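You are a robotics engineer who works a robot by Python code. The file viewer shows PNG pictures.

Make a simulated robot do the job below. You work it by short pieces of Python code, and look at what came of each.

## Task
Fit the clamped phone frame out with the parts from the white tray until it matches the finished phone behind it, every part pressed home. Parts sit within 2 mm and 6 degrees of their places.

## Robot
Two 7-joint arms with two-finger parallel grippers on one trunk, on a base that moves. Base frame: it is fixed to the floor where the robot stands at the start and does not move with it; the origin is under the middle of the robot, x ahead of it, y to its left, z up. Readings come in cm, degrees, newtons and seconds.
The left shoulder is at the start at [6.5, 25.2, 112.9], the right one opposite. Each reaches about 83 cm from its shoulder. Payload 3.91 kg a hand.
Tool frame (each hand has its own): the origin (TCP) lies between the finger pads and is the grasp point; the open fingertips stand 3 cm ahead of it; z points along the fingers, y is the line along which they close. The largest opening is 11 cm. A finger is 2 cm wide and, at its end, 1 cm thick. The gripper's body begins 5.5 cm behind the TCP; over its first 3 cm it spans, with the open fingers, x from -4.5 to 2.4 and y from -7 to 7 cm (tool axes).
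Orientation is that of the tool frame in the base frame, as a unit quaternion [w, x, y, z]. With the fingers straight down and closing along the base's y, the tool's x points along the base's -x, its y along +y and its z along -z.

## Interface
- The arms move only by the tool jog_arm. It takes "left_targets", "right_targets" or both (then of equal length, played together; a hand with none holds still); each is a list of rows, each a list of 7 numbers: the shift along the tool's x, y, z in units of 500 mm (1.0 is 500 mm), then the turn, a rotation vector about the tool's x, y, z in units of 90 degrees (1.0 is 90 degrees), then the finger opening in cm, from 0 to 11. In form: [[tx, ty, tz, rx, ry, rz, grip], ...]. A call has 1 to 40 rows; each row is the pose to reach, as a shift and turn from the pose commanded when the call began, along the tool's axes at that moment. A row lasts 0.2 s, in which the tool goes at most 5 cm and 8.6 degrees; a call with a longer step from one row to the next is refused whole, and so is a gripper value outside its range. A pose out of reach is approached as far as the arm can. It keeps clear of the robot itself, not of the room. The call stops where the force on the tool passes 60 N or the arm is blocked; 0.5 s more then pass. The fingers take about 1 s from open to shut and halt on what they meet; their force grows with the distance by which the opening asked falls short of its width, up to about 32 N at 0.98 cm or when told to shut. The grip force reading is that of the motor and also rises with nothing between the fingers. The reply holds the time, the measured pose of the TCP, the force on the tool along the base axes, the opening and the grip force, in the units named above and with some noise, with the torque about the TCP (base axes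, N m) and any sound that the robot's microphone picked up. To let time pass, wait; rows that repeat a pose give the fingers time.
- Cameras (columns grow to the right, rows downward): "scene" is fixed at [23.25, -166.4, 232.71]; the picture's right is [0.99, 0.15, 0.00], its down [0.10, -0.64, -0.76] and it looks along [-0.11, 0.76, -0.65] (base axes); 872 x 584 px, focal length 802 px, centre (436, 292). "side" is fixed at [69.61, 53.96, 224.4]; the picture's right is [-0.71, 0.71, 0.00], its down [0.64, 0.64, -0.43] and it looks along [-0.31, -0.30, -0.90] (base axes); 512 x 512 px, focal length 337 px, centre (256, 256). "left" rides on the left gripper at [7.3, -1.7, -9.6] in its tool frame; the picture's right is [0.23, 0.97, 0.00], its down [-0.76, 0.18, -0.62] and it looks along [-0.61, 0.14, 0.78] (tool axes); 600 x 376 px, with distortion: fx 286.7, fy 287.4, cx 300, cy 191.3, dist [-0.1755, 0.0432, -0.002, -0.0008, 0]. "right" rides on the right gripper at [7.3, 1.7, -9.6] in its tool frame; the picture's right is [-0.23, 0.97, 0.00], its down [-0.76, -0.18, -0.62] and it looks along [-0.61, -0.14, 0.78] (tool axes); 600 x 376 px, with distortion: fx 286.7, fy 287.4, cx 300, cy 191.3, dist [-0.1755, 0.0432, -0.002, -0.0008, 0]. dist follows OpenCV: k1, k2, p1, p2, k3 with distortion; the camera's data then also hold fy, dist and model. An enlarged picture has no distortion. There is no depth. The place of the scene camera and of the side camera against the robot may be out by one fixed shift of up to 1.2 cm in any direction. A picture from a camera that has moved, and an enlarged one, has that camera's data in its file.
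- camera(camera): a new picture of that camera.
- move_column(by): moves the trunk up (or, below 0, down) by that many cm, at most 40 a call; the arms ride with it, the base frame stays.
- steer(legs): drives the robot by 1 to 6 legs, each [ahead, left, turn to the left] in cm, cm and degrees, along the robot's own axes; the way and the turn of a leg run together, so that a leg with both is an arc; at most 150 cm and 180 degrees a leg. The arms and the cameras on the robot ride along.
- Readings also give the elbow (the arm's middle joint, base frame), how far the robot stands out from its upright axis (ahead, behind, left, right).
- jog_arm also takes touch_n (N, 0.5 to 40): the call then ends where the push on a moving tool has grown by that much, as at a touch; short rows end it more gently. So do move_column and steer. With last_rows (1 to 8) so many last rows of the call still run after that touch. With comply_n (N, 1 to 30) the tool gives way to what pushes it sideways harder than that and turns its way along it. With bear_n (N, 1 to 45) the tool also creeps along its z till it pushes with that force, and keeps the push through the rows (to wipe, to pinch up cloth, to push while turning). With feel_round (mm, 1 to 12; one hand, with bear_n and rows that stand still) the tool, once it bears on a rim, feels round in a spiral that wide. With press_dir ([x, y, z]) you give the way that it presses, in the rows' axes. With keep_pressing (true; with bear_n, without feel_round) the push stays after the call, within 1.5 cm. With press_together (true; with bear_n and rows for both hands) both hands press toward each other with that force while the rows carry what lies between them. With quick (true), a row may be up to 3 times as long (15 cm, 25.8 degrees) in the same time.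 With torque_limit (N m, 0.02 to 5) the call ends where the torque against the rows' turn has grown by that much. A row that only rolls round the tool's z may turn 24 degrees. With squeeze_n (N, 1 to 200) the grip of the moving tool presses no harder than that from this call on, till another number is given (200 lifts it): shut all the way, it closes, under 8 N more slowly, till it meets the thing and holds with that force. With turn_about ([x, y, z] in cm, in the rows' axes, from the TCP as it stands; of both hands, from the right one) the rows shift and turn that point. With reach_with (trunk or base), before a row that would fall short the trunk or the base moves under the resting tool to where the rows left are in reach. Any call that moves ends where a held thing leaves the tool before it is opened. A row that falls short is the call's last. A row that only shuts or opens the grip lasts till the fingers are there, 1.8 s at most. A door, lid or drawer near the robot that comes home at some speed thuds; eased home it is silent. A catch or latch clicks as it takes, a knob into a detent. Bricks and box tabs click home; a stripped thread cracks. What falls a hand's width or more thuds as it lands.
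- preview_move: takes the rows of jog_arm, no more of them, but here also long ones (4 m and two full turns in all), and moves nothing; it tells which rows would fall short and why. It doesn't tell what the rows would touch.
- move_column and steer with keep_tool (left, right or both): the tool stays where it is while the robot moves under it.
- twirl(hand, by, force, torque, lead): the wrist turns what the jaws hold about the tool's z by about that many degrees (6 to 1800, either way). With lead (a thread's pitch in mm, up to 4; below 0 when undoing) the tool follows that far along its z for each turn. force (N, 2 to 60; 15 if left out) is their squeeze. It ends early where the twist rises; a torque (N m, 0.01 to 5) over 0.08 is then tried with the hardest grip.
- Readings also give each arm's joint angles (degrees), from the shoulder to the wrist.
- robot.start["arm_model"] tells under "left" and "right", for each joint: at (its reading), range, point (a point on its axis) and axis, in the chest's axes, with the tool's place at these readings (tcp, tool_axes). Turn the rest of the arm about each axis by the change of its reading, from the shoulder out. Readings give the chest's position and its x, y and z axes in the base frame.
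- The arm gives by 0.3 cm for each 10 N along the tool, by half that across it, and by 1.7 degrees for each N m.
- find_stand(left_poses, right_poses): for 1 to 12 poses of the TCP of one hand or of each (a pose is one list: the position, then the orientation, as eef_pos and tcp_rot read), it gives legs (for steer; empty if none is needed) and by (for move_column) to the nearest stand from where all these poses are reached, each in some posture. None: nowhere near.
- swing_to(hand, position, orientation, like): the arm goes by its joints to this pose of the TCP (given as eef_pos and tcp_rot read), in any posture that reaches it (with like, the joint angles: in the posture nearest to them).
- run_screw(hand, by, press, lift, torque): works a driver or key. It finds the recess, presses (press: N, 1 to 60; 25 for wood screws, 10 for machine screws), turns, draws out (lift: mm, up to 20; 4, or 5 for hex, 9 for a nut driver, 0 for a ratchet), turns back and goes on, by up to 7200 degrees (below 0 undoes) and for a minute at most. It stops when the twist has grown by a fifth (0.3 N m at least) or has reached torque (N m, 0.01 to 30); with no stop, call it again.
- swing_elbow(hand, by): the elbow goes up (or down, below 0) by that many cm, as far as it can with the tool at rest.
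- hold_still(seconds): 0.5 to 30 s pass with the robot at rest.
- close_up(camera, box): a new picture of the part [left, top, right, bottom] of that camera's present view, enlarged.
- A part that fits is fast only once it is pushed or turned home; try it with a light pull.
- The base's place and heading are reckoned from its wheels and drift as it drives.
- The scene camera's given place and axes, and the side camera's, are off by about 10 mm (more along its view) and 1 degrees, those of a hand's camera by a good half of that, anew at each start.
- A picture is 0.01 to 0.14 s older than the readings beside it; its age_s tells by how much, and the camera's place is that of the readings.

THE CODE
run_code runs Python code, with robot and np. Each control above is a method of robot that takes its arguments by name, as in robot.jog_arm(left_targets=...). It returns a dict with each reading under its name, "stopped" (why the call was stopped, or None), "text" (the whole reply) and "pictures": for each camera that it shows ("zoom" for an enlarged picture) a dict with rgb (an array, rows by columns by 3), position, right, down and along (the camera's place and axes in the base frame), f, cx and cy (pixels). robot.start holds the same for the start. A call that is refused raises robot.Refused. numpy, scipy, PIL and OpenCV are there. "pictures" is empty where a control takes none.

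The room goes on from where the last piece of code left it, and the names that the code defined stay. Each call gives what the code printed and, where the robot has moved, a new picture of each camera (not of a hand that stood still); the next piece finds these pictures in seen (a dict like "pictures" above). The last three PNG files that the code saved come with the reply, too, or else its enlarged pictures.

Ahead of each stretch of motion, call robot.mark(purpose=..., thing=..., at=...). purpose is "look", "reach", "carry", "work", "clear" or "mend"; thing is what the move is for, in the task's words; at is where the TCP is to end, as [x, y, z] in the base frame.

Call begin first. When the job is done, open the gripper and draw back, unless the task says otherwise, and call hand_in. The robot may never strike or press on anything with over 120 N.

Request:
begin()

```text
The code runs in /workdir/runs/start0.
t: 0.0
left_eef_pos: [34.51, 12.08, 112.04]
left_tcp_rot: [0.0, 0.0, 1.0, 0.001]
left_wrist_force: [-0.2, 0.3, 0.1]
left_moment: [0.03, -0.02, 0.03]
left_width: 11.0
left_grip_force: 0.0
left_joint angles: [134.4, 34.4, -72.5, 123.1, 117.3, -104.0, 94.3]
left_elbow: [33.98, 41.59, 122.26]
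right_eef_pos: [26.94, -12.91, 116.6]
right_tcp_rot: [0.0, 0.0, 1.0, 0.0]
right_wrist_force: [1.5, 0.1, 0.1]
right_moment: [0.0, -0.05, 0.01]
right_width: 11.01
right_grip_force: 0.0
right_joint angles: [128.8, 27.2, -50.5, 129.3, -50.6, 115.2, -65.1]
right_elbow: [36.19, -38.32, 121.0]
trunk travel left (down, up): [-39.3, 12.1]
robot x, y, heading: [-0.18, -0.06, -0.1]
stands out: [43.9, 29.4, 48.7, 45.9]
chest position: [4.77, 0.03, 113.81]
chest axes: [[0.8874, 0.0, -0.461], [0.0, 1.0, 0.0], [0.461, 0.0, 0.8874]]
at 0 s; pictures: scene, right, left, side
```

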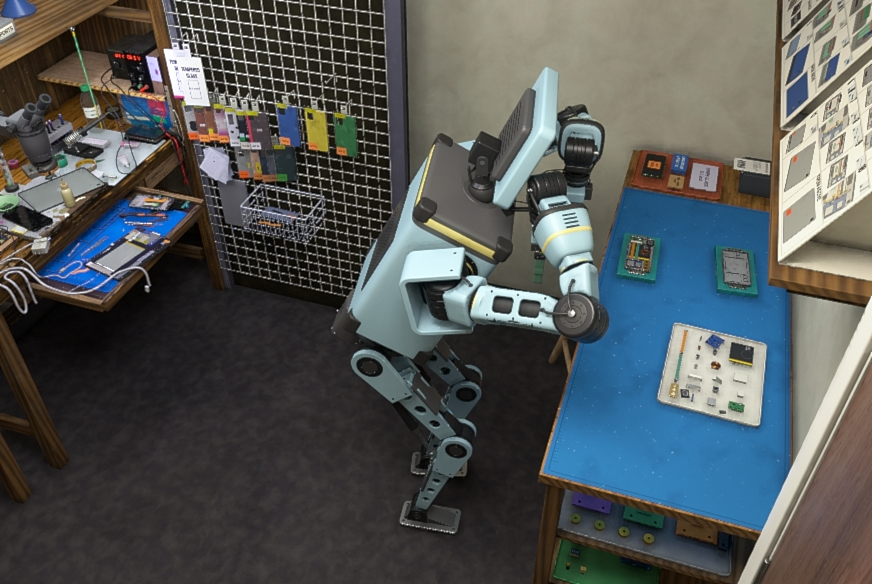

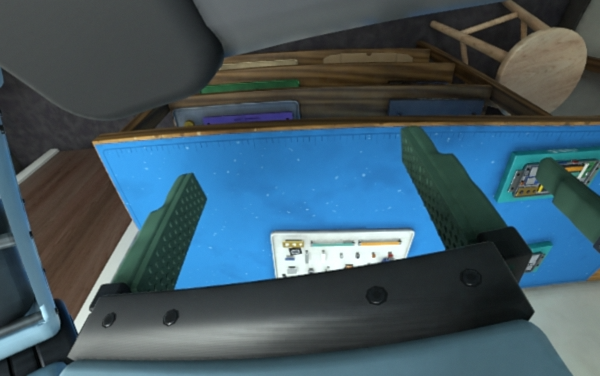

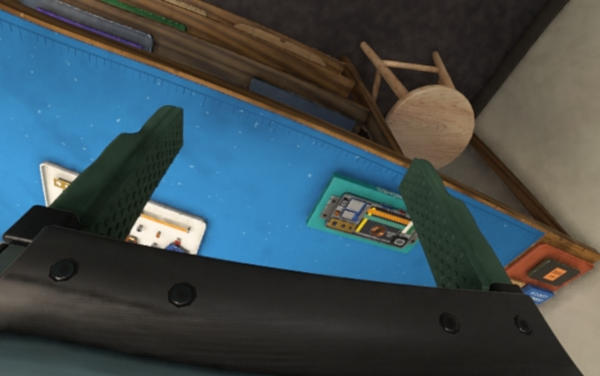

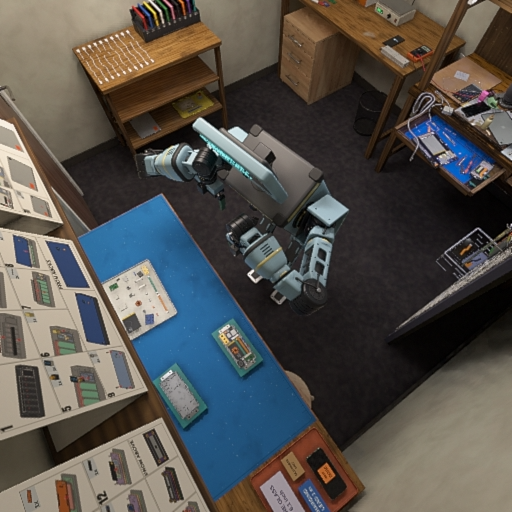

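```python
import cv2, json
from PIL import Image
print(robot.start.keys())
def save(p,name):
    Image.fromarray(p['rgb']).save(name)
Z={}
for n,cam,box in [('a','scene',[600,220,680,295]),('b','scene',[695,230,775,305]),('c','scene',[645,310,780,435])]:
    r=robot.close_up(camera=cam,box=box)
    p=r['pictures']['zoom']; Z[n]=p
    print(r['text'], p['rgb'].shape,{k:v for k,v in p.items() if k!='rgb'})
    save(p,n+'.png')
```

```text
dict_keys(['stopped', 'text', 't', 'left_eef_pos', 'left_tcp_rot', 'left_wrist_force', 'left_moment', 'left_width', 'left_grip_force', 'left_joint angles', 'left_elbow', 'right_eef_pos', 'right_tcp_rot', 'right_wrist_force', 'right_moment', 'right_width', 'right_grip_force', 'right_joint angles', 'right_elbow', 'trunk travel left (down, up)', 'robot x, y, heading', 'stands out', 'chest position', 'chest axes', 'pictures', 'arm_model'])
7.79 times; it has an f, cx and cy of its own (584, 872, 3) {'position': array([  23.25, -166.4 ,  232.71]), 'right': array([0.9891, 0.1475, 0.    ]), 'down': array([ 0.0952, -0.638 , -0.7641]), 'along': array([-0.1127,  0.7557, -0.6451]), 'f': 6247.0, 'cx': -1152.5, 'cy': 560.6, 'age_s': 0.113}
7.79 times; it has an f, cx and cy of its own (584, 872, 3) {'position': array([  23.25, -166.4 ,  232.71]), 'right': array([0.9891, 0.1475, 0.    ]), 'down': array([ 0.0952, -0.638 , -0.7641]), 'along': array([-0.1127,  0.7557, -0.6451]), 'f': 6247.0, 'cx': -1892.2, 'cy': 482.8, 'age_s': 0.113}
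4.67 times; it has an f, cx and cy of its own (584, 872, 3) {'position': array([  23.25, -166.4 ,  232.71]), 'right': array([0.9891, 0.1475, 0.    ]), 'down': array([ 0.0952, -0.638 , -0.7641]), 'along': array([-0.1127,  0.7557, -0.6451]), 'f': 3748.2, 'cx': -855.8, 'cy': -84.1, 'age_s': 0.113}
at 0 s; pictures: a.png, b.png, c.png
```

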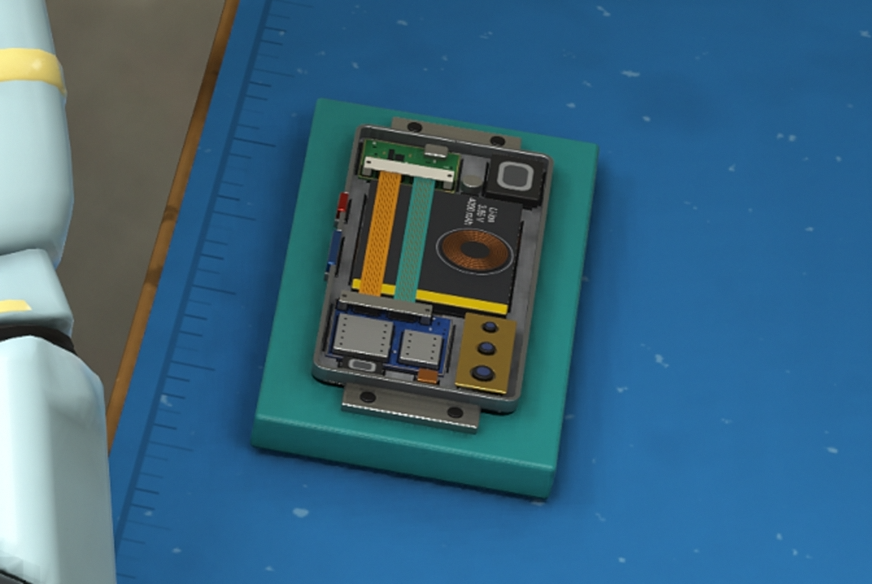

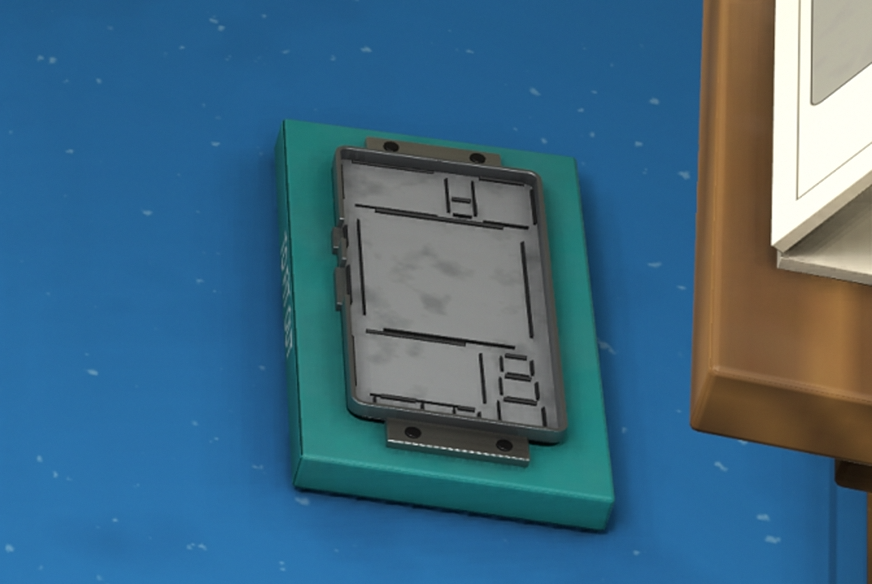

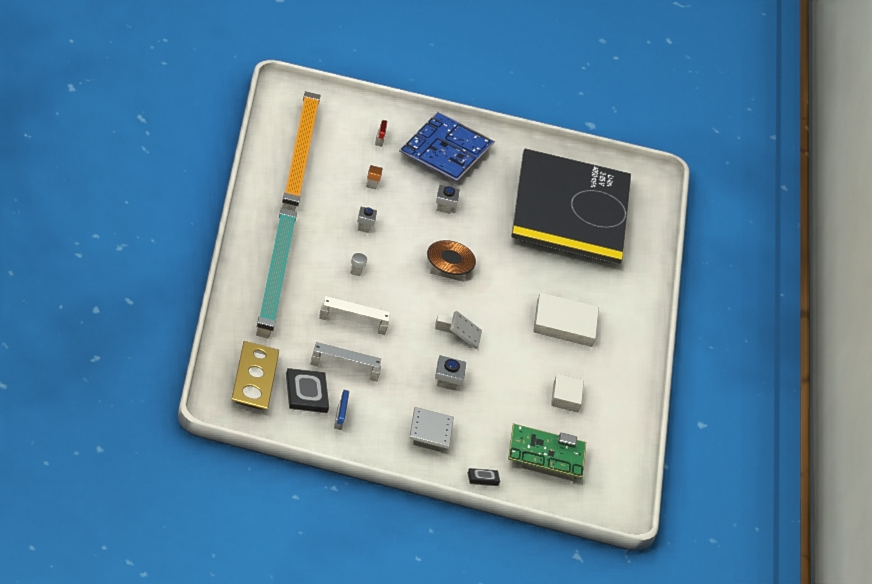

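```python
for n,cam,box in [('sa','side',[200,310,275,385]),('sb','side',[145,355,220,430]),('sc','side',[95,250,185,345])]:
    r=robot.close_up(camera=cam,box=box)
    p=r['pictures']['zoom']; Z[n]=p
    print(r['text'], p['rgb'].shape,{k:v for k,v in p.items() if k!='rgb'})
    save(p,n+'.png')
```

```text
6.83 times; it has an f, cx and cy of its own (512, 512, 3) {'position': array([ 69.61,  53.96, 224.4 ]), 'right': array([-0.7051,  0.7091,  0.    ]), 'down': array([ 0.64  ,  0.6363, -0.4308]), 'along': array([-0.3055, -0.3037, -0.9024]), 'f': 2298.4, 'cx': 382.3, 'cy': -368.6, 'age_s': 0.107}
6.83 times; it has an f, cx and cy of its own (512, 512, 3) {'position': array([ 69.61,  53.96, 224.4 ]), 'right': array([-0.7051,  0.7091,  0.    ]), 'down': array([ 0.64  ,  0.6363, -0.4308]), 'along': array([-0.3055, -0.3037, -0.9024]), 'f': 2298.4, 'cx': 757.8, 'cy': -675.8, 'age_s': 0.107}
5.39 times; it has an f, cx and cy of its own (512, 512, 3) {'position': array([ 69.61,  53.96, 224.4 ]), 'right': array([-0.7051,  0.7091,  0.    ]), 'down': array([ 0.64  ,  0.6363, -0.4308]), 'along': array([-0.3055, -0.3037, -0.9024]), 'f': 1814.5, 'cx': 881.2, 'cy': 32.3, 'age_s': 0.107}
at 0 s; pictures: sa.png, sb.png, sc.png
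```

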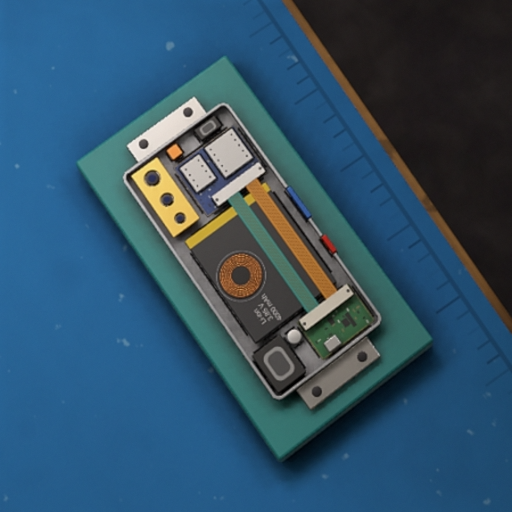

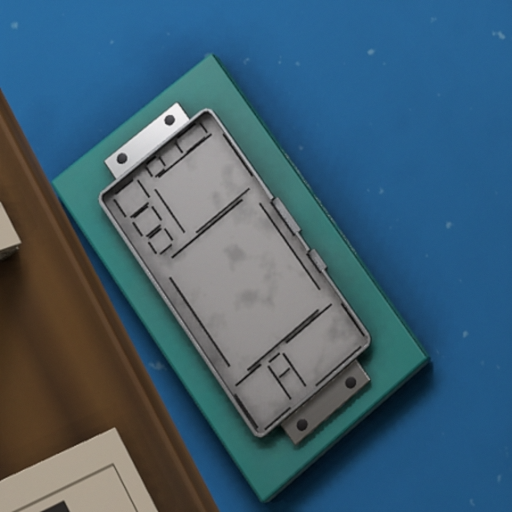

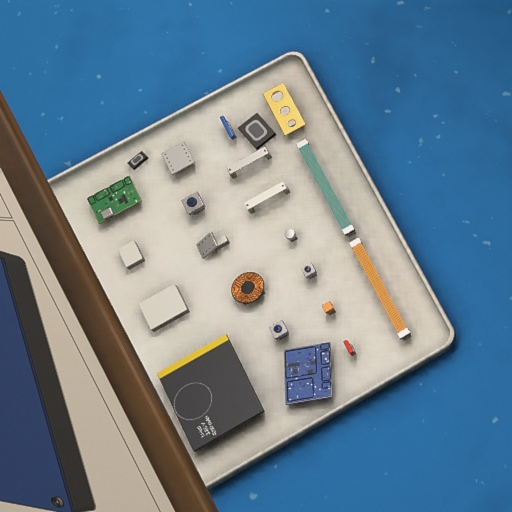

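```python
for n,cam,box in [('pa','side',[0,220,150,440]),('pb','side',[0,400,220,512]),('pc','scene',[770,0,872,270])]:
    r=robot.close_up(camera=cam,box=box)
    p=r['pictures']['zoom']; Z[n]=p
    print(r['text'], p['rgb'].shape)
    save(p,n+'.png')
print(json.dumps(robot.start['arm_model'],default=lambda a:np.asarray(a).tolist()))
```

```text
2.33 times; it has an f, cx and cy of its own (512, 512, 3)
2.33 times; it has an f, cx and cy of its own (512, 512, 3)
2.16 times; it has an f, cx and cy of its own (584, 872, 3)
{"left": {"at": [134.41, 34.43, -72.5, 123.14, 117.28, -103.98, 94.31], "range": [[-66.0, 170.0], [-23.0, 147.0], [-147.0, 147.0], [2.0, 144.0], [-164.0, 164.0], [-115.0, 115.0], [-172.0, 172.0]], "point": [[2.0, 18.2, 0.0], [2.0, 25.2, 0.0], [7.88, 30.85, 5.76], [22.13, 41.66, 20.99], [22.17, 32.28, 25.18], [18.5, 12.06, 28.95], [21.03, 12.06, 24.07]], "axis": [[0.0, -1.0, 0.0], [-0.6998, 0.0, 0.7143], [-0.5891, -0.5655, -0.5772], [0.7889, -0.2481, -0.5622], [0.1758, 0.9678, -0.1803], [-0.8849, 0.0751, -0.4597], [-0.4611, -0.0005, 0.8874]], "slides": [false, false, false, false, false, false, false], "tcp": [27.26, 12.07, 12.09], "tool_axes": [[-0.8874, 0.0, -0.4611], [-0.0003, 1.0, 0.0004], [0.4611, 0.0005, -0.8874]]}, "right": {"at": [128.84, 27.22, -50.51, 129.3, -50.64, 115.16, -65.13], "range": [[-66.0, 170.0], [-23.0, 147.0], [-147.0, 147.0], [2.0, 144.0], [-164.0, 164.0], [-115.0, 115.0], [-172.0, 172.0]], "point": [[2.0, -18.2, 0.0], [2.0, -25.2, 0.0], [8.92, -29.77, 5.57], [24.68, -38.37, 20.71], [20.8, -30.06, 25.35], [9.63, -12.91, 29.56], [12.17, -12.91, 24.68]], "axis": [[0.0, -1.0, 0.0], [0.6271, 0.0, -0.7789], [0.6926, -0.4575, 0.5576], [-0.7106, -0.5655, 0.4187], [-0.5345, 0.8208, 0.2015], [-0.8045, -0.4209, -0.4191], [0.4618, 0.0004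, -0.887]], "slides": [false, false, false, false, false, false, false], "tcp": [18.41, -12.9, 12.7], "tool_axes": [[-0.887, -0.0004, -0.4618], [-0.0005, 1.0, 0.0002], [0.4618, 0.0004, -0.887]]}}
at 0 s; pictures: pa.png, pb.png, pc.png
```

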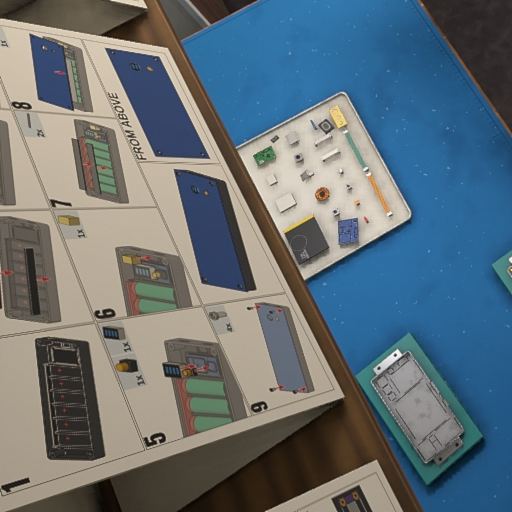

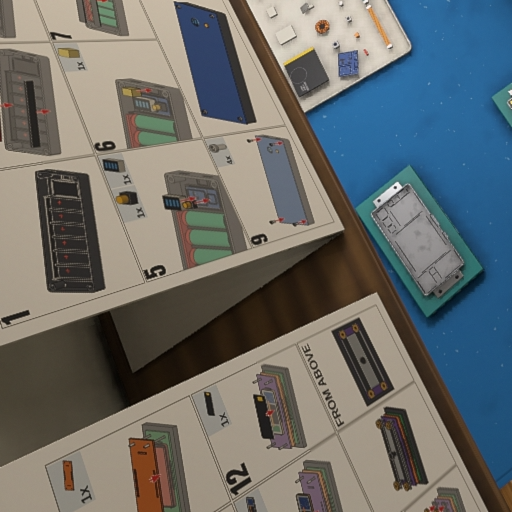

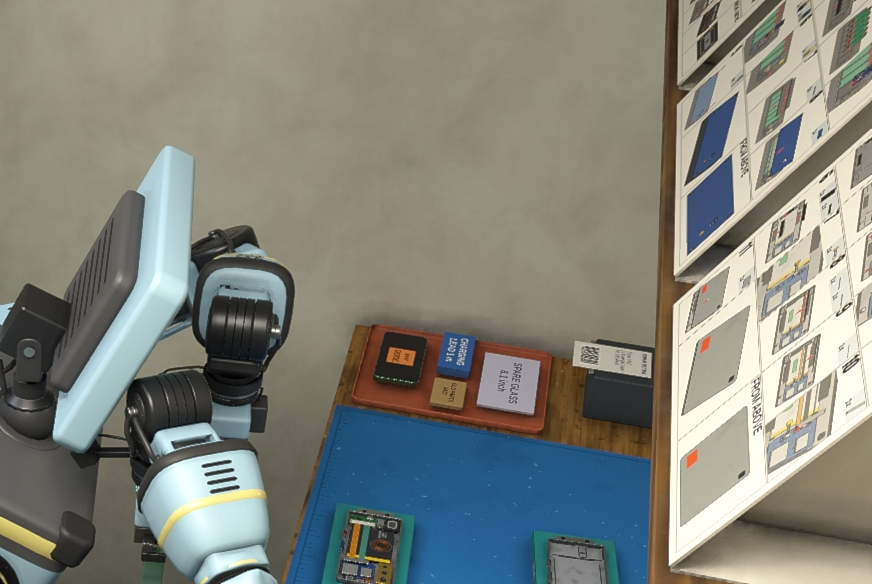

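```python
for n,cam,box in [('t1','scene',[655,315,730,365]),('t2','scene',[655,360,730,410]),('t3','scene',[700,350,775,420])]:
    r=robot.close_up(camera=cam,box=box)
    p=r['pictures']['zoom']; Z[n]=p
    print(r['text'], p['rgb'].shape)
    save(p,n+'.png')
```

```text
11.63 times; it has an f, cx and cy of its own (584, 872, 3)
11.63 times; it has an f, cx and cy of its own (584, 872, 3)
8.34 times; it has an f, cx and cy of its own (584, 872, 3)
at 0 s; pictures: t1.png, t2.png, t3.png
```

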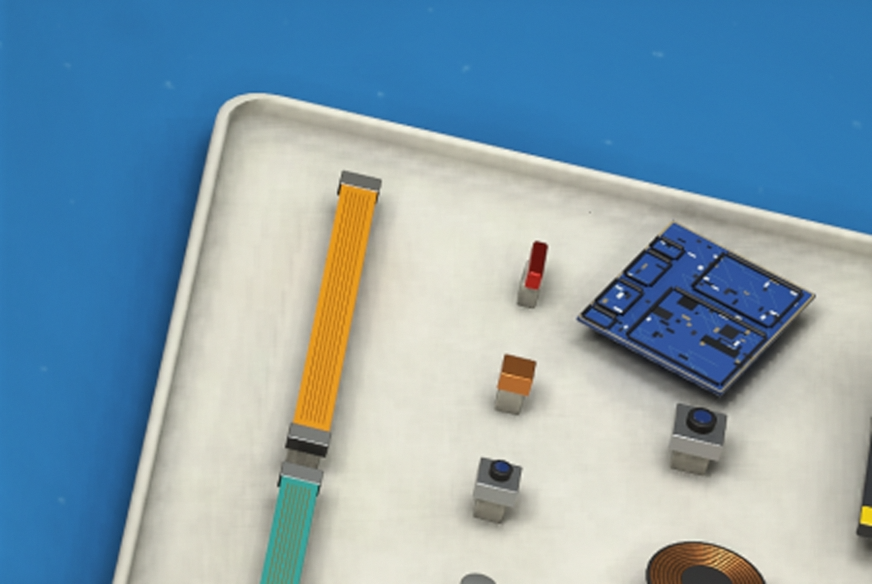

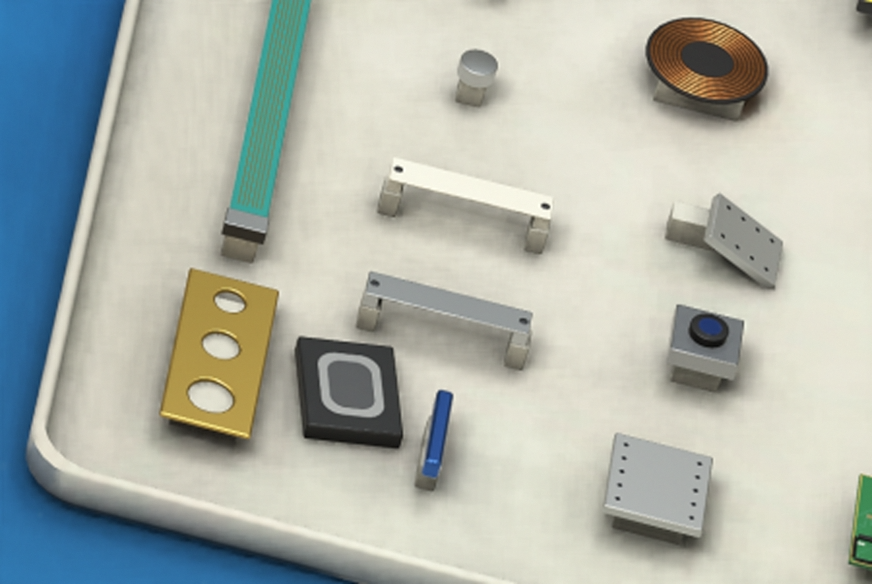

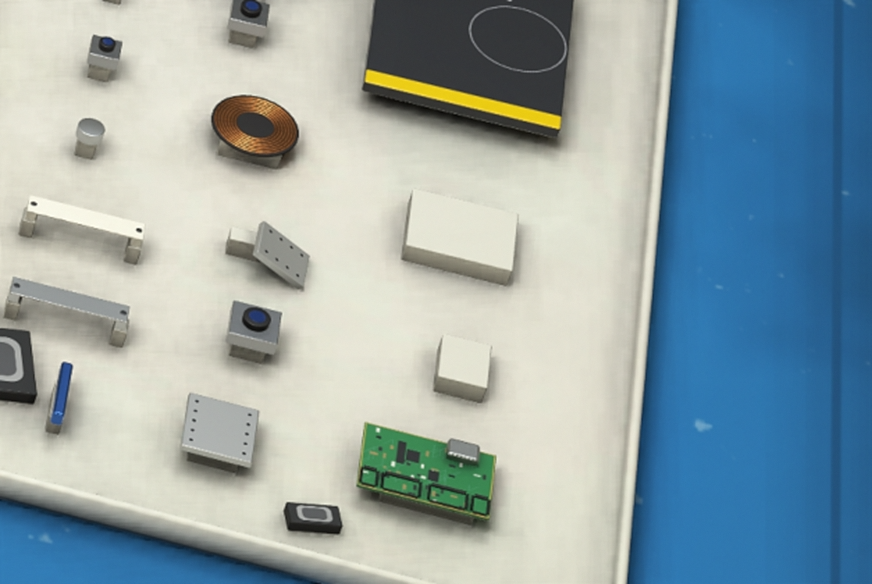

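```python
for n,cam,box in [('f1','scene',[615,232,665,258]),('f2','scene',[612,254,662,280]),('f3','side',[212,320,262,370])]:
    r=robot.close_up(camera=cam,box=box)
    p=r['pictures']['zoom']; Z[n]=p
    print(r['text'], p['rgb'].shape)
    save(p,n+'.png')
```

```text
16.00 times; it has an f, cx and cy of its own (584, 872, 3)
16.00 times; it has an f, cx and cy of its own (584, 872, 3)
10.24 times; it has an f, cx and cy of its own (512, 512, 3)
at 0 s; pictures: f1.png, f2.png, f3.png
```

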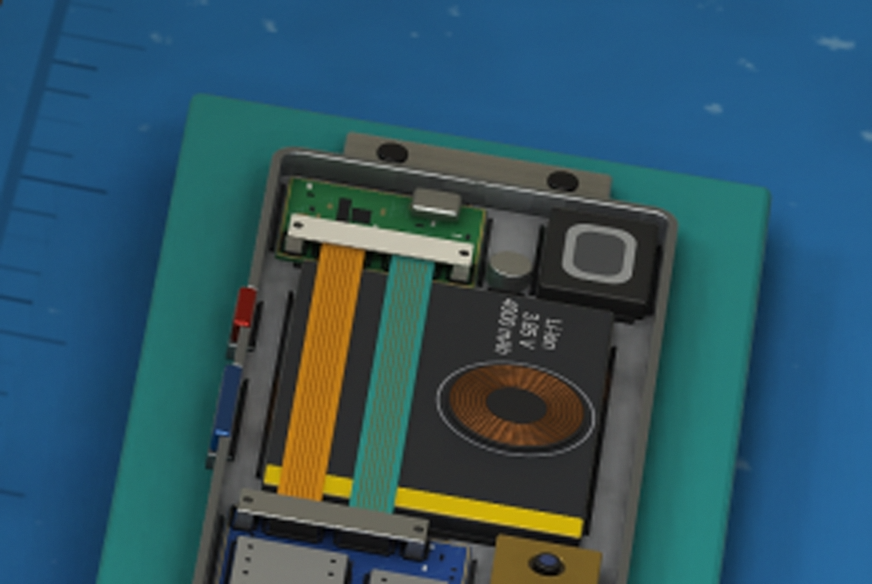

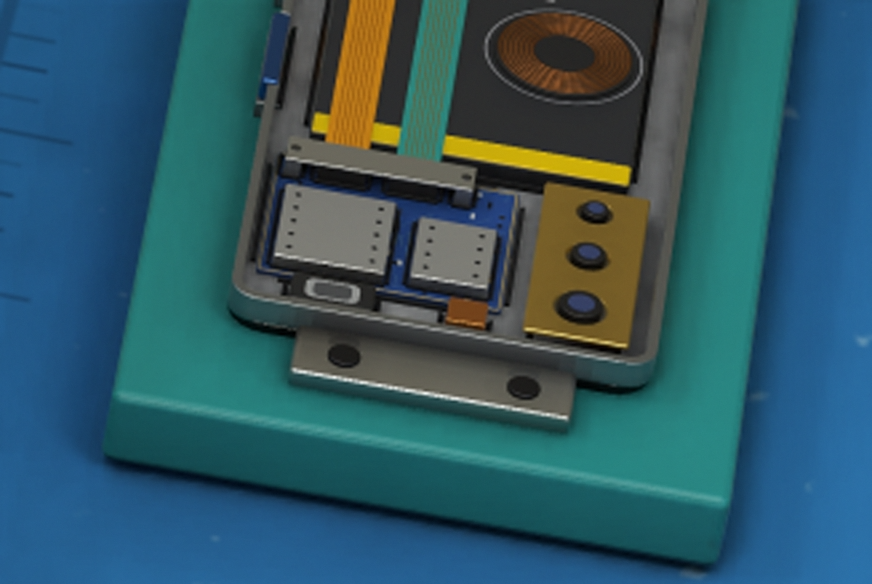

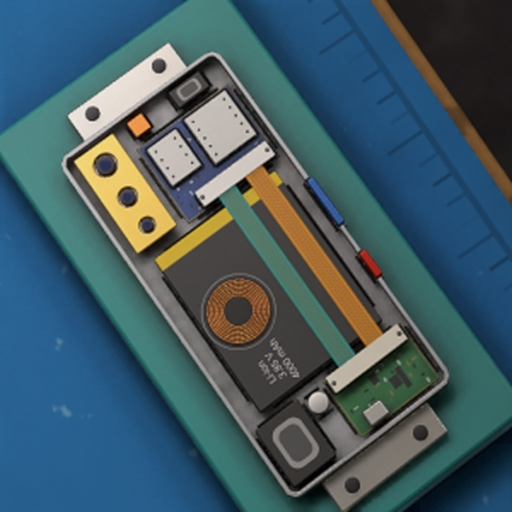

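```python
from scipy.spatial.transform import Rotation as Rot
def ray(p,u,v):
    d=np.array(p['along'])+np.array(p['right'])*(u-p['cx'])/p['f']+np.array(p['down'])*(v-p['cy'])/p['f']
    return np.array(p['position'],float), d/np.linalg.norm(d)
def tri(obs):
    A=np.zeros((3,3));b=np.zeros(3);rs=[]
    for p,u,v in obs:
        o,d=ray(p,u,v);M=np.eye(3)-np.outer(d,d);A+=M;b+=M@o;rs.append((o,M))
    x=np.linalg.solve(A,b)
    return x,[float(np.linalg.norm(M@(x-o))) for o,M in rs]
def onz(p,u,v,z):
    o,d=ray(p,u,v);return o+d*(z-o[2])/d[2]
def proj(p,X):
    X=np.asarray(X,float)-np.array(p['position'])
    zz=X@np.array(p['along'])
    return np.stack([p['cx']+p['f']*(X@np.array(p['right']))/zz,p['cy']+p['f']*(X@np.array(p['down']))/zz],-1)
np.set_printoptions(precision=2,suppress=True,linewidth=160)
pts={'fin scr NW':(('a',414,127),('sa',362,357)),'fin scr NE':(('a',497,141),('sa',316,391)),'fin scr SW':(('a',367,397),('sa',187,112)),'fin scr SE':(('a',455,412),('sa',143,144)),
'fin coil':(('a',474,250),('sa',240,274)),'fin blockSW':(('a',254,417),('sa',225,57)),'fin blockSE':(('a',555,469),('sa',77,162)),
'fr scr NW':(('b',391,146),('sb',350,382)),'fr scr NE':(('b',478,158),('sb',302,425)),'fr scr SW':(('b',412,432),('sb',169,120)),'fr scr SE':(('b',504,445),('sb',121,158)),
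'coil':(('c',451,257),('sc',248,288)),'bigcam':(('c',451,365),('sc',191,202)),'spk':(('c',307,388),('sc',256,130)),'ear':(('c',483,475),('sc',137,159)),'gold':(('c',256,371),('sc',284,111)),'red':(('c',383,127),('sc',350,347))}
for k,v in pts.items():
    x,e=tri([(Z[n],u,w) for n,u,w in v]);print(k,x,np.round(e,2))
```

```text
fin scr NW [55.84 39.67 86.75] [0.89 0.89]
fin scr NE [59.03 39.14 86.81] [0.9 0.9]
fin scr SW [53.31 22.09 86.76] [0.81 0.81]
fin scr SE [56.51 21.64 86.8 ] [0.8 0.8]
fin coil [57.65 31.35 87.17] [0.85 0.85]
fin blockSW [49.24 21.1  86.08] [0.84 0.84]
fin blockSE [60.06 19.5  86.27] [0.73 0.73]
fr scr NW [82.95 37.1  87.09] [0.92 0.92]
fr scr NE [86.16 36.86 87.07] [0.9 0.9]
fr scr SW [81.43 19.52 87.01] [0.83 0.83]
fr scr SE [84.62 19.21 87.06] [0.83 0.83]
coil [ 73.43 -12.34  85.7 ] [0.63 0.63]
bigcam [ 72.3  -21.18  86.26] [0.63 0.63]
spk [ 64.82 -23.1   85.32] [0.58 0.58]
ear [ 73.3  -27.94  85.31] [0.56 0.56]
gold [ 62.15 -22.63  85.69] [0.6 0.6]
red [70.68 -2.66 86.05] [0.63 0.63]
at 0 s; pictures: none, as the robot has not moved
```

```python
S=robot.start['pictures']
def plane(p,a,b):
    o,d1=ray(p,*a);o,d2=ray(p,*b);n=np.cross(d1,d2);n/=np.linalg.norm(n);return n,n@o
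def line2(pl1,pl2,ys):
    return [np.linalg.solve(np.array([pl1[0],pl2[0],[0,1,0]]),[pl1[1],pl2[1],y]) for y in ys]
print('shelf',line2(plane(Z['pc'],(667,10),(648,570)),plane(Z['sb'],(0,92),(217,510)),[-40,0,40]))
print('table front',line2(plane(S['scene'],(540,475),(633,152)),plane(S['side'],(163,195),(358,480)),[-40,0,40]))
print([onz(S['scene'],u,v,84.3) for u,v in [(540,475),(633,152),(760,535),(790,300)]])
print('shelf corner',onz(Z['b'],712,368,125),onz(Z['b'],712,368,135))
q=[0,0,1,0]
for hand in ['left','right']:
    poses=[[84,20,90]+q,[87,37,90]+q,[82,-25,88]+q,[62,-23,88]+q,[84,-8,88]+q,[62,-3,88]+q,[87,37,100]+q]
    r=robot.find_stand(**{hand+'_poses':poses});print(hand,r)
```

```text
shelf [array([ 71.65, -40.  , 121.68]), array([ 81.34,   0.  , 110.86]), array([ 91.02,  40.  , 100.04])]
table front [array([ 30.23, -40.  ,  62.6 ]), array([36.07,  0.  , 48.9 ]), array([41.91, 40.  , 35.19])]
[array([ 29.99, -52.42,  84.3 ]), array([56.18, 95.54, 84.3 ]), array([ 76.68, -61.08,  84.3 ]), array([97.07, 18.78, 84.3 ])]
shelf corner [ 74.09 -24.92 125.  ] [ 69.37 -38.06 135.  ]
left {'stopped': None, 'text': 'legs: [[22.5, -7.5, 0.0], [0.0, 0.0, -30.0]]\nby: 0.0', 'legs': [[22.5, -7.5, 0.0], [0.0, 0.0, -30.0]], 'by': 0.0, 'pictures': {}}
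right {'stopped': None, 'text': 'legs: [[22.5, 7.5, 0.0], [0.0, 0.0, 90.0]]\nby: 10.0', 'legs': [[22.5, 7.5, 0.0], [0.0, 0.0, 90.0]], 'by': 10.0, 'pictures': {}}
at 0 s; pictures: scene, side
```

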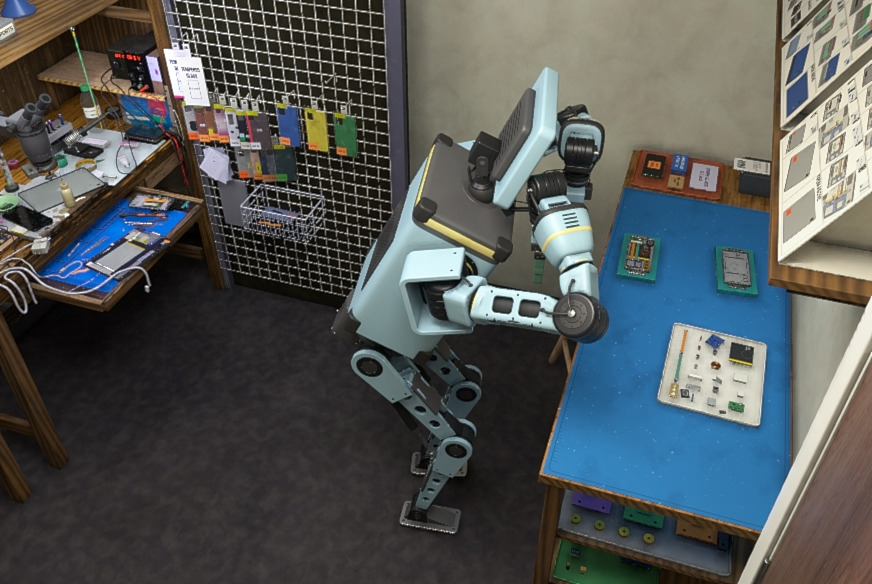

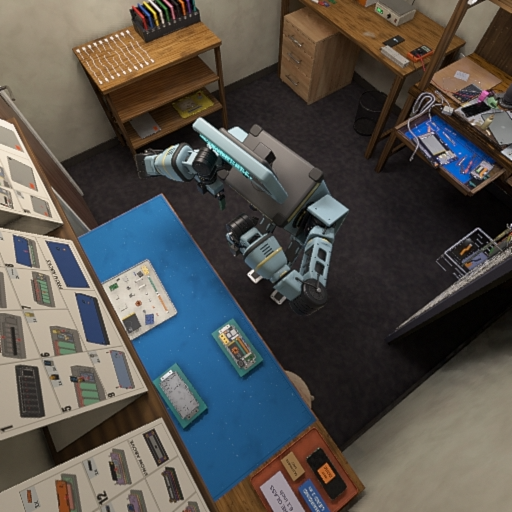

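```python
print(tri([(Z['pc'],677,105),(Z['pa'],345,400)]))
print(tri([(Z['pc'],674,277),(Z['pa'],168,47)]))
print(tri([(Z['pc'],677,88),(Z['pb'],377,294)]))
r=robot.close_up(camera='scene',box=[330,300,630,560]);save(r['pictures']['zoom'],'x1.png')
r=robot.close_up(camera='side',box=[120,100,380,360]);save(r['pictures']['zoom'],'x2.png')
r=robot.close_up(camera='left',box=[295,160,425,260]);save(r['pictures']['zoom'],'x3.png');Z['L0']=r['pictures']['zoom']
print({k:v for k,v in S['left'].items() if k!='rgb'})
print({k:v for k,v in Z['L0'].items() if k!='rgb'})
```

```text
(array([ 80.93,  35.38, 150.51]), [0.9338078548178816, 0.9338078548178873])
(array([ 73.18,  -6.34, 150.34]), [0.5974899139640688, 0.5974899139640701])
(array([ 82.03,  41.15, 150.21]), [0.9524134011397652, 0.9524134011397812])
{'position': array([ 27.35,  10.3 , 121.5 ]), 'right': array([-0.23,  0.97,  0.  ]), 'down': array([0.76, 0.18, 0.62]), 'along': array([ 0.61,  0.14, -0.78]), 'f': 286.7, 'cx': 300.0, 'cy': 191.3, 'fy': 287.4, 'dist': array([-0.18,  0.04, -0.  , -0.  ,  0.  ]), 'model': 'radial', 'age_s': 0.046}
{'position': array([ 27.35,  10.3 , 121.5 ]), 'right': array([-0.23,  0.97,  0.  ]), 'down': array([0.76, 0.18, 0.62]), 'along': array([ 0.61,  0.14, -0.78]), 'f': 1035.3, 'cx': 72.1, 'cy': 116.5, 'age_s': 0.046}
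at 0 s; pictures: x1.png, x2.png, x3.png
```

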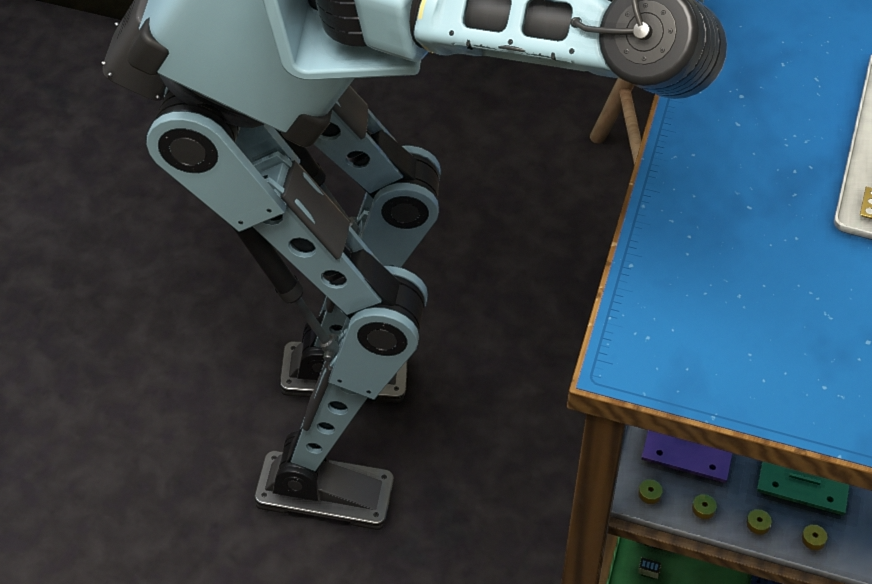

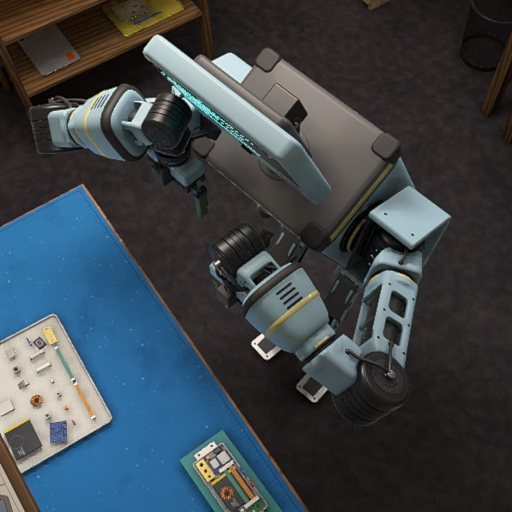

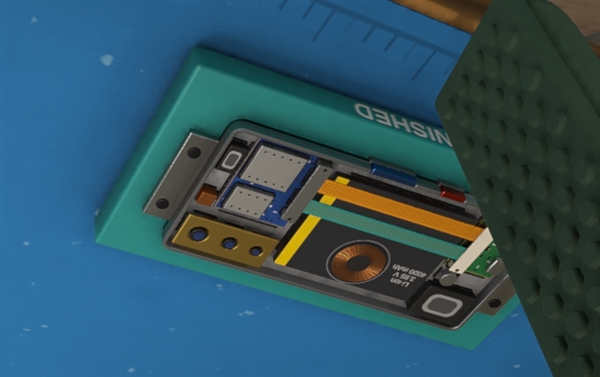

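```python
def ony(p,u,v,y):
    o,d=ray(p,u,v);return o+d*(y-o[1])/d[1]
sc=S['scene']
print('feet',[onz(sc,u,v,1) for u,v in [(400,521),(459,530),(461,510),(404,501),(467,475),(467,456),(412,455)]])
print('side feet',[onz(S['side'],u,v,1) for u,v in [(246,275),(255,283),(270,297),(280,306)]])
print('knee R',[ony(sc,478,447,y) for y in (-18,-14,-10)],'knee L',[ony(sc,482,392,y) for y in (6,10,14)])
print('hip R',[ony(sc,367,364,y) for y in (-20,-16)], 'belly',[ony(sc,440,345,y) for y in (-18,-10)])
print('stool',onz(S['side'],300,385,45),onz(sc,549,362,0),onz(sc,570,370,0))
print('leg',onz(sc,535,583,40),onz(sc,548,487,82))
print('head',tri([(sc,556,70),(S['side'],287,192)]))
AM=robot.start['arm_model']['left']
def fk(q,chest_p,chest_R,AM=AM):
    R=np.eye(3);t=np.zeros(3);pts=[]
    for i in range(7):
        a=np.array(AM['axis'][i]);a=a/np.linalg.norm(a);p=np.array(AM['point'][i])
        pts.append(chest_p+chest_R@(R@p+t))
        Ri=Rot.from_rotvec(a*np.radians(q[i]-AM['at'][i])).as_matrix()
        t=R@(p-Ri@p)+t;R=R@Ri
    return chest_p+chest_R@(R@np.array(AM['tcp'])+t), chest_R@R@np.array(AM['tool_axes']).T, np.array(pts)
cp=np.array(robot.start['chest position']);cR=np.array(robot.start['chest axes']).T
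print(fk(AM['at'],cp,cR))
```

```text
feet [array([-11.62, -14.2 ,   1.  ]), array([  8.34, -14.72,   1.  ]), array([ 8.03, -6.91,  1.  ]), array([-11.71,  -6.2 ,   1.  ]), array([8.33, 7.76, 1.  ]), array([ 7.34, 16.06,  1.  ]), array([-12.34,  13.58,   1.  ])]
side feet [array([  9.72, -15.67,   1.  ]), array([ 9.5 , -6.79,  1.  ]), array([9.51, 7.93, 1.  ]), array([ 9.34, 17.28,  1.  ])]
knee R [array([ 13.39, -18.  ,  48.94]), array([ 13.13, -14.  ,  43.99]), array([ 12.86, -10.  ,  39.04])] knee L [array([12.14,  6.  , 46.28]), array([11.88, 10.  , 41.96]), array([11.62, 14.  , 37.63])]
hip R [array([-17.15, -20.  ,  80.35]), array([-18.25, -16.  ,  76.19])] belly [array([  2.17, -18.  ,  88.2 ]), array([  1.03, -10.  ,  80.41])]
stool [43.99 59.46 45.  ] [34.67 69.27  0.  ] [43.23 65.96  0.  ]
leg [ 32.42 -53.04  40.  ] [ 32.05 -53.71  82.  ]
head (array([ 24.49,  20.52, 148.07]), [0.5747696480262781, 0.5747696480262839])
(array([ 34.53,  12.1 , 111.97]), array([[-1., -0.,  0.],
       [ 0.,  1.,  0.],
       [-0.,  0., -1.]]), array([[  6.54,  18.23, 112.89],
       [  6.54,  25.23, 112.89],
       [ 14.42,  30.88, 115.29],
       [ 34.08,  41.69, 122.23],
       [ 36.05,  32.31, 125.93],
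       [ 34.53,  12.09, 130.97],
       [ 34.53,  12.09, 125.47]]))
at 0 s; pictures: none, as the robot has not moved
```

```python
from scipy.optimize import least_squares
print([onz(S['side'],u,v,84.3) for u,v in [(163,195),(358,480)]])
def Rz(a): return Rot.from_euler('z',a,degrees=True).as_matrix()
R0=np.diag([-1.,1,-1])
def Rtool(yaw): return Rz(yaw)@R0
rng_=np.array(AM['range'])
def ik(P,Rt,cp,cR,q0):
    def f(q):
        p,R,pts=fk(q,cp,cR)
        m=(q-rng_.mean(1))/(np.ptp(rng_,axis=1)/2)
        return np.r_[(p-P),30*Rot.from_matrix(R@Rt.T).as_rotvec(),0.3*m**3]
    s=least_squares(f,np.clip(q0,rng_[:,0]+1,rng_[:,1]-1),bounds=(rng_[:,0],rng_[:,1]))
    return s.x,np.linalg.norm(s.fun[:6]),fk(s.x,cp,cR)[2][3]
for hd,c in [(-45,(16,-2.8)),(-30,(17.5,-5))]:
    cp2=np.array([c[0],c[1],0])+Rz(hd)@cp;cR2=Rz(hd)@cR
    print('heading',hd,'shoulder',fk(AM['at'],cp2,cR2)[2][1])
    for nm,P in [('frameNE',(87,35,90)),('frameSW',(80,21,90)),('fin',(56,31,95)),('sub',(80,-26,89)),('gold',(62,-23,89)),('batt',(81,-7,89)),('flex',(65,-4,89))]:
        for yaw in (-100,-10,80):
            q,e,el=ik(np.array(P),Rtool(yaw),cp2,cR2,np.array([110,40,-70,80,117,-90,60.]))
            print(nm,yaw,q.round(0),round(e,2),el.round(0))
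```

```text
[array([ 31.08, -50.53,  84.3 ]), array([58.61, 93.37, 84.3 ])]
heading -45 shoulder [ 38.47  10.41 112.89]
frameNE -100 [ 80. 108. -77.  75. 107. -71. -90.] 0.0 [ 58.  37. 118.]
frameNE -10 [ 79. 108. -76.  75. 108. -71.   0.] 0.0 [ 58.  37. 118.]
frameNE 80 [ 78. 108. -76.  75. 108. -71.  90.] 0.0 [ 58.  37. 118.]
frameSW -100 [ 71. 112. -67. 107. 100. -66. -59.] 0.0 [ 57.  37. 121.]
frameSW -10 [ 71. 112. -67. 107. 100. -66.  31.] 0.0 [ 57.  37. 121.]
frameSW 80 [ 67. 113. -64. 107. 102. -64. 120.] 0.0 [ 57.  37. 122.]
fin -100 [ 137.  147.  -87.  138.   90. -115.  -64.] 4.69 [ 35.  43. 104.]
fin -10 [ 137.  147.  -87.  138.   90. -115.   26.] 4.69 [ 35.  43. 104.]
fin 80 [ 137.  147.  -87.  138.   90. -115.  116.] 4.68 [ 35.  43. 104.]
sub -100 [113.  38. -91.  72.  88. -85. -21.] 0.0 [ 71.   3. 111.]
sub -10 [113.  38. -91.  72.  88. -85.  69.] 0.0 [ 71.   3. 111.]
sub 80 [112.  38. -89.  72.  87. -86. 159.] 0.0 [ 71.   3. 110.]
gold -100 [115.  43. -95. 111.  86. -84.  14.] 0.0 [ 72.   6. 111.]
gold -10 [115.  43. -95. 111.  85. -84. 104.] 0.0 [ 72.   6. 111.]
gold 80 [ 152.   23. -147.  105.  125.  -47.  172.] 3.2 [ 66.  -1. 129.]
batt -100 [106.  70. -84.  99.  85. -86. -26.] 0.0 [ 70.  22. 110.]
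batt -10 [106.  70. -84.  99.  85. -86.  64.] 0.0 [ 70.  22. 110.]
batt 80 [105.  69. -82.  99.  85. -87. 154.] 0.0 [ 70.  22. 110.]
flex -100 [ 98.  79. -80. 134.  81. -86.   0.] 0.0 [ 68.  27. 110.]
flex -10 [ 98.  79. -80. 134.  81. -87.  90.] 0.0 [ 68.  27. 110.]
flex 80 [  43.   57.  -12.  134.   70. -115.  172.] 0.27 [63. 24. 96.]
heading -30 shoulder [ 35.78  13.58 112.89]
frameNE -100 [ 87.  86. -63.  71.  89. -85. -86.] 0.0 [ 57.  40. 111.]
frameNE -10 [ 86.  86. -63.  71.  89. -85.   4.] 0.0 [ 57.  40. 111.]
frameNE 80 [ 87.  86. -63.  71.  89. -85.  94.] 0.0 [ 57.  40. 111.]
frameSW -100 [ 82.  87. -60. 102.  87. -85. -56.] 0.0 [ 56.  40. 112.]
frameSW -10 [ 82.  87. -60. 102.  87. -85.  34.] 0.0 [ 56.  40. 112.]
frameSW 80 [ 82.  87. -60. 102.  87. -85. 124.] 0.0 [ 56.  40. 112.]
fin -100 [ 96. 138. -80. 142.  96. -75. -66.] 0.01 [ 30.  45. 122.]
fin -10 [ 96. 138. -80. 142.  96. -75.  24.] 0.01 [ 30.  45. 122.]
fin 80 [ 95. 138. -80. 142.  97. -74. 114.] 0.01 [ 30.  45. 122.]
sub -100 [113.  15. -90.  55.  87. -86. -29.] 0.0 [ 67.   2. 110.]
sub -10 [113.  15. -90.  55.  87. -86.  61.] 0.0 [ 67.   2. 110.]
sub 80 [112.  15. -89.  55.  86. -87. 151.] 0.0 [ 67.   2. 110.]
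gold -100 [116.  24. -97. 101.  88. -83.   8.] 0.0 [ 69.   7. 112.]
gold -10 [116.  24. -97. 101.  88. -83.  98.] 0.0 [ 69.   7. 112.]
gold 80 [ 152.    2. -144.  101.  131.  -41.  172.] 0.01 [ 61.  -1. 130.]
batt -100 [113.  48. -91.  89.  87. -85. -29.] 0.0 [ 68.  21. 111.]
batt -10 [113.  48. -91.  89.  87. -85.  61.] 0.0 [ 68.  21. 111.]
batt 80 [112.  48. -90.  89.  86. -86. 151.] 0.0 [ 68.  21. 110.]
flex -100 [112.  58. -93. 126.  83. -86.  -2.] 0.0 [ 66.  27. 111.]
flex -10 [111.  58. -93. 126.  83. -86.  88.] 0.0 [ 66.  27. 111.]
flex 80 [  72.   49.  -45.  126.   70. -112.  172.] 0.02 [63. 25. 98.]
at 0 s; pictures: none, as the robot has not moved
```

```python
import pickle,os,time
ST=dict(robot.start)
def Rq(q): return Rot.from_quat([q[1],q[2],q[3],q[0]]).as_matrix()
def cur(): return np.array(ST['left_eef_pos'],float),Rq(ST['left_tcp_rot'])
def yaw_of(R): return np.degrees(np.arctan2(-R[1,0],-R[0,0]))
LOG=[]
def upd(r,show=True):
    global ST
    if 'left_eef_pos' in r: ST={**ST,**{k:v for k,v in r.items() if k!='pictures'}}
    p,R=cur();LOG.append((r.get('t'),p,R))
    if show:
        extra=[l for l in r['text'].split('\n') if not l.startswith(('left_','right_','t:','trunk','robot x','stands','chest'))]
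        print('t',ST['t'],'p',p,'yaw %.2f'%yaw_of(R),'zax',np.degrees(R[:2,2]),'F',ST['left_wrist_force'],'M',ST['left_moment'],'w',ST['left_width'],'gf',ST['left_grip_force'],'stop',r['stopped'],extra)
    return r
def mkrows(poses):
    p0,Rc=cur();rows=[]
    for P,R,g in poses:
        rows.append(list(Rc.T@(np.array(P)-p0)/50)+list(np.degrees(Rot.from_matrix(Rc.T@R).as_rotvec())/90)+[float(g)])
    return [[float(x) for x in r] for r in rows]
def curve(pts,n=200,r=3.0):
    pts=[np.array(p,float) for p in pts];out=[pts[0]]
    for i in range(1,len(pts)-1):
        a,b,c=pts[i-1],pts[i],pts[i+1]
        la,lc=np.linalg.norm(b-a),np.linalg.norm(c-b)
        if la<1e-6 or lc<1e-6: continue
        A=b+(a-b)/la*min(r,la*.5);C=b+(c-b)/lc*min(r,lc*.5)
        for t in np.linspace(0,1,12): out.append((1-t)**2*A+2*t*(1-t)*b+t*t*C)
    out.append(pts[-1]);out=np.array(out)
    s=np.r_[0,np.cumsum(np.linalg.norm(np.diff(out,axis=0),axis=1))]
    return out,s
GRIP=11.0
def plan(pts,R1=None,g=None,v=4.2,w=7.5,r=3.0,turn=(0,1),gspan=(0,1),nmin=2):
    p0,Rc=cur();R1=Rc if R1 is None else R1;g=GRIP if g is None else g
    c,s=curve([p0]+list(pts),r=r);L=s[-1];rv=Rot.from_matrix(Rc.T@R1).as_rotvec()
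    for n in range(nmin,41):
        t=np.arange(0,n+1)/n;a=min(0.5,2.5/n)
        e=np.where(t<a,t*t/(2*a),np.where(t>1-a,(1-a)-(1-t)**2/(2*a),t-a/2))/(1-a)
        u=np.clip((e-turn[0])/(turn[1]-turn[0]),0,1)
        if np.max(np.diff(e))*L<=v and np.max(np.diff(u))*np.degrees(np.linalg.norm(rv))<=w:break
    gu=np.clip((e-gspan[0])/(gspan[1]-gspan[0]),0,1)
    return [(np.array([np.interp(e[i]*L,s,c[:,k]) for k in range(3)]),Rc@Rot.from_rotvec(rv*u[i]).as_matrix(),g if gu[i]>0 else GRIP) for i in range(1,n+1)]
def run(poses,show=True,**kw):
    global GRIP
    r=robot.jog_arm(left_targets=mkrows(poses),**kw);GRIP=poses[-1][2]
    return upd(r,show)
def go(pts,R1=None,g=None,kw={},**k): return run(plan(pts,R1,g,**k),**kw)
V={}
def snap(name,box,cam='left',sv=True):
    r=robot.close_up(camera=cam,box=[int(b) for b in box]);p=dict(r['pictures']['zoom']);p['tcp']=cur();p['w']=ST['left_width'];V[name]=p
    if sv: save(p,name+'.png')
    return p
robot.mark(purpose='look',thing='finished phone',at=[59,36,98])
r=go([(59,36,98)],Rtool(-10))
print(r.keys(), r['text'])
```

```text
t 2.8 p [59.   36.11 97.73] yaw -9.87 zax [ 0.09 -0.24] F [-0.1, 0.5, 0.4] M [-0.04, -0.01, -0.03] w 11.0 gf 0.1 stop None ["left joints allow a turn about the tool's z of: [190.0, -150.0]"]
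dict_keys(['stopped', 'text', 't', 'left_eef_pos', 'left_tcp_rot', 'left_wrist_force', 'left_moment', 'left_width', 'left_grip_force', 'left_joint angles', 'left_elbow', 'right_eef_pos', 'right_tcp_rot', 'right_wrist_force', 'right_moment', 'right_width', 'right_grip_force', 'right_joint angles', 'right_elbow', "left joints allow a turn about the tool's z of", 'trunk travel left (down, up)', 'robot x, y, heading', 'stands out', 'chest position', 'chest axes', 'pictures']) t: 2.8
left_eef_pos: [59.0, 36.11, 97.73]
left_tcp_rot: [0.001, 0.086, 0.996, -0.002]
left_wrist_force: [-0.1, 0.5, 0.4]
left_moment: [-0.04, -0.01, -0.03]
left_width: 11.0
left_grip_force: 0.1
left_joint angles: [118.4, 48.7, -84.4, 77.5, 89.3, -96.1, 19.0]
left_elbow: [30.65, 48.02, 113.34]
right_eef_pos: [26.94, -12.91, 116.6]
right_tcp_rot: [0.0, 0.0, 1.0, 0.0]
right_wrist_force: [0.2, 0.7, 0.0]
right_moment: [-0.01, 0.01, 0.02]
right_width: 11.01
right_grip_force: 0.1
right_joint angles: [128.9, 27.2, -50.5, 129.3, -50.6, 115.2, -65.1]
right_elbow: [36.19, -38.32, 121.0]
left joints allow a turn about the tool's z of: [190.0, -150.0]
trunk travel left (down, up): [-39.3, 12.1]
robot x, y, heading: [-0.18, -0.06, -0.1]
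stands out: [64.0, 29.4, 55.0, 45.9]
chest position: [4.78, 0.03, 113.8]
chest axes: [[0.8873, 0.0, -0.4612], [0.0, 1.0, 0.0], [0.4612, 0.0, 0.8873]]
at 3 s; pictures: scene, left, side
```

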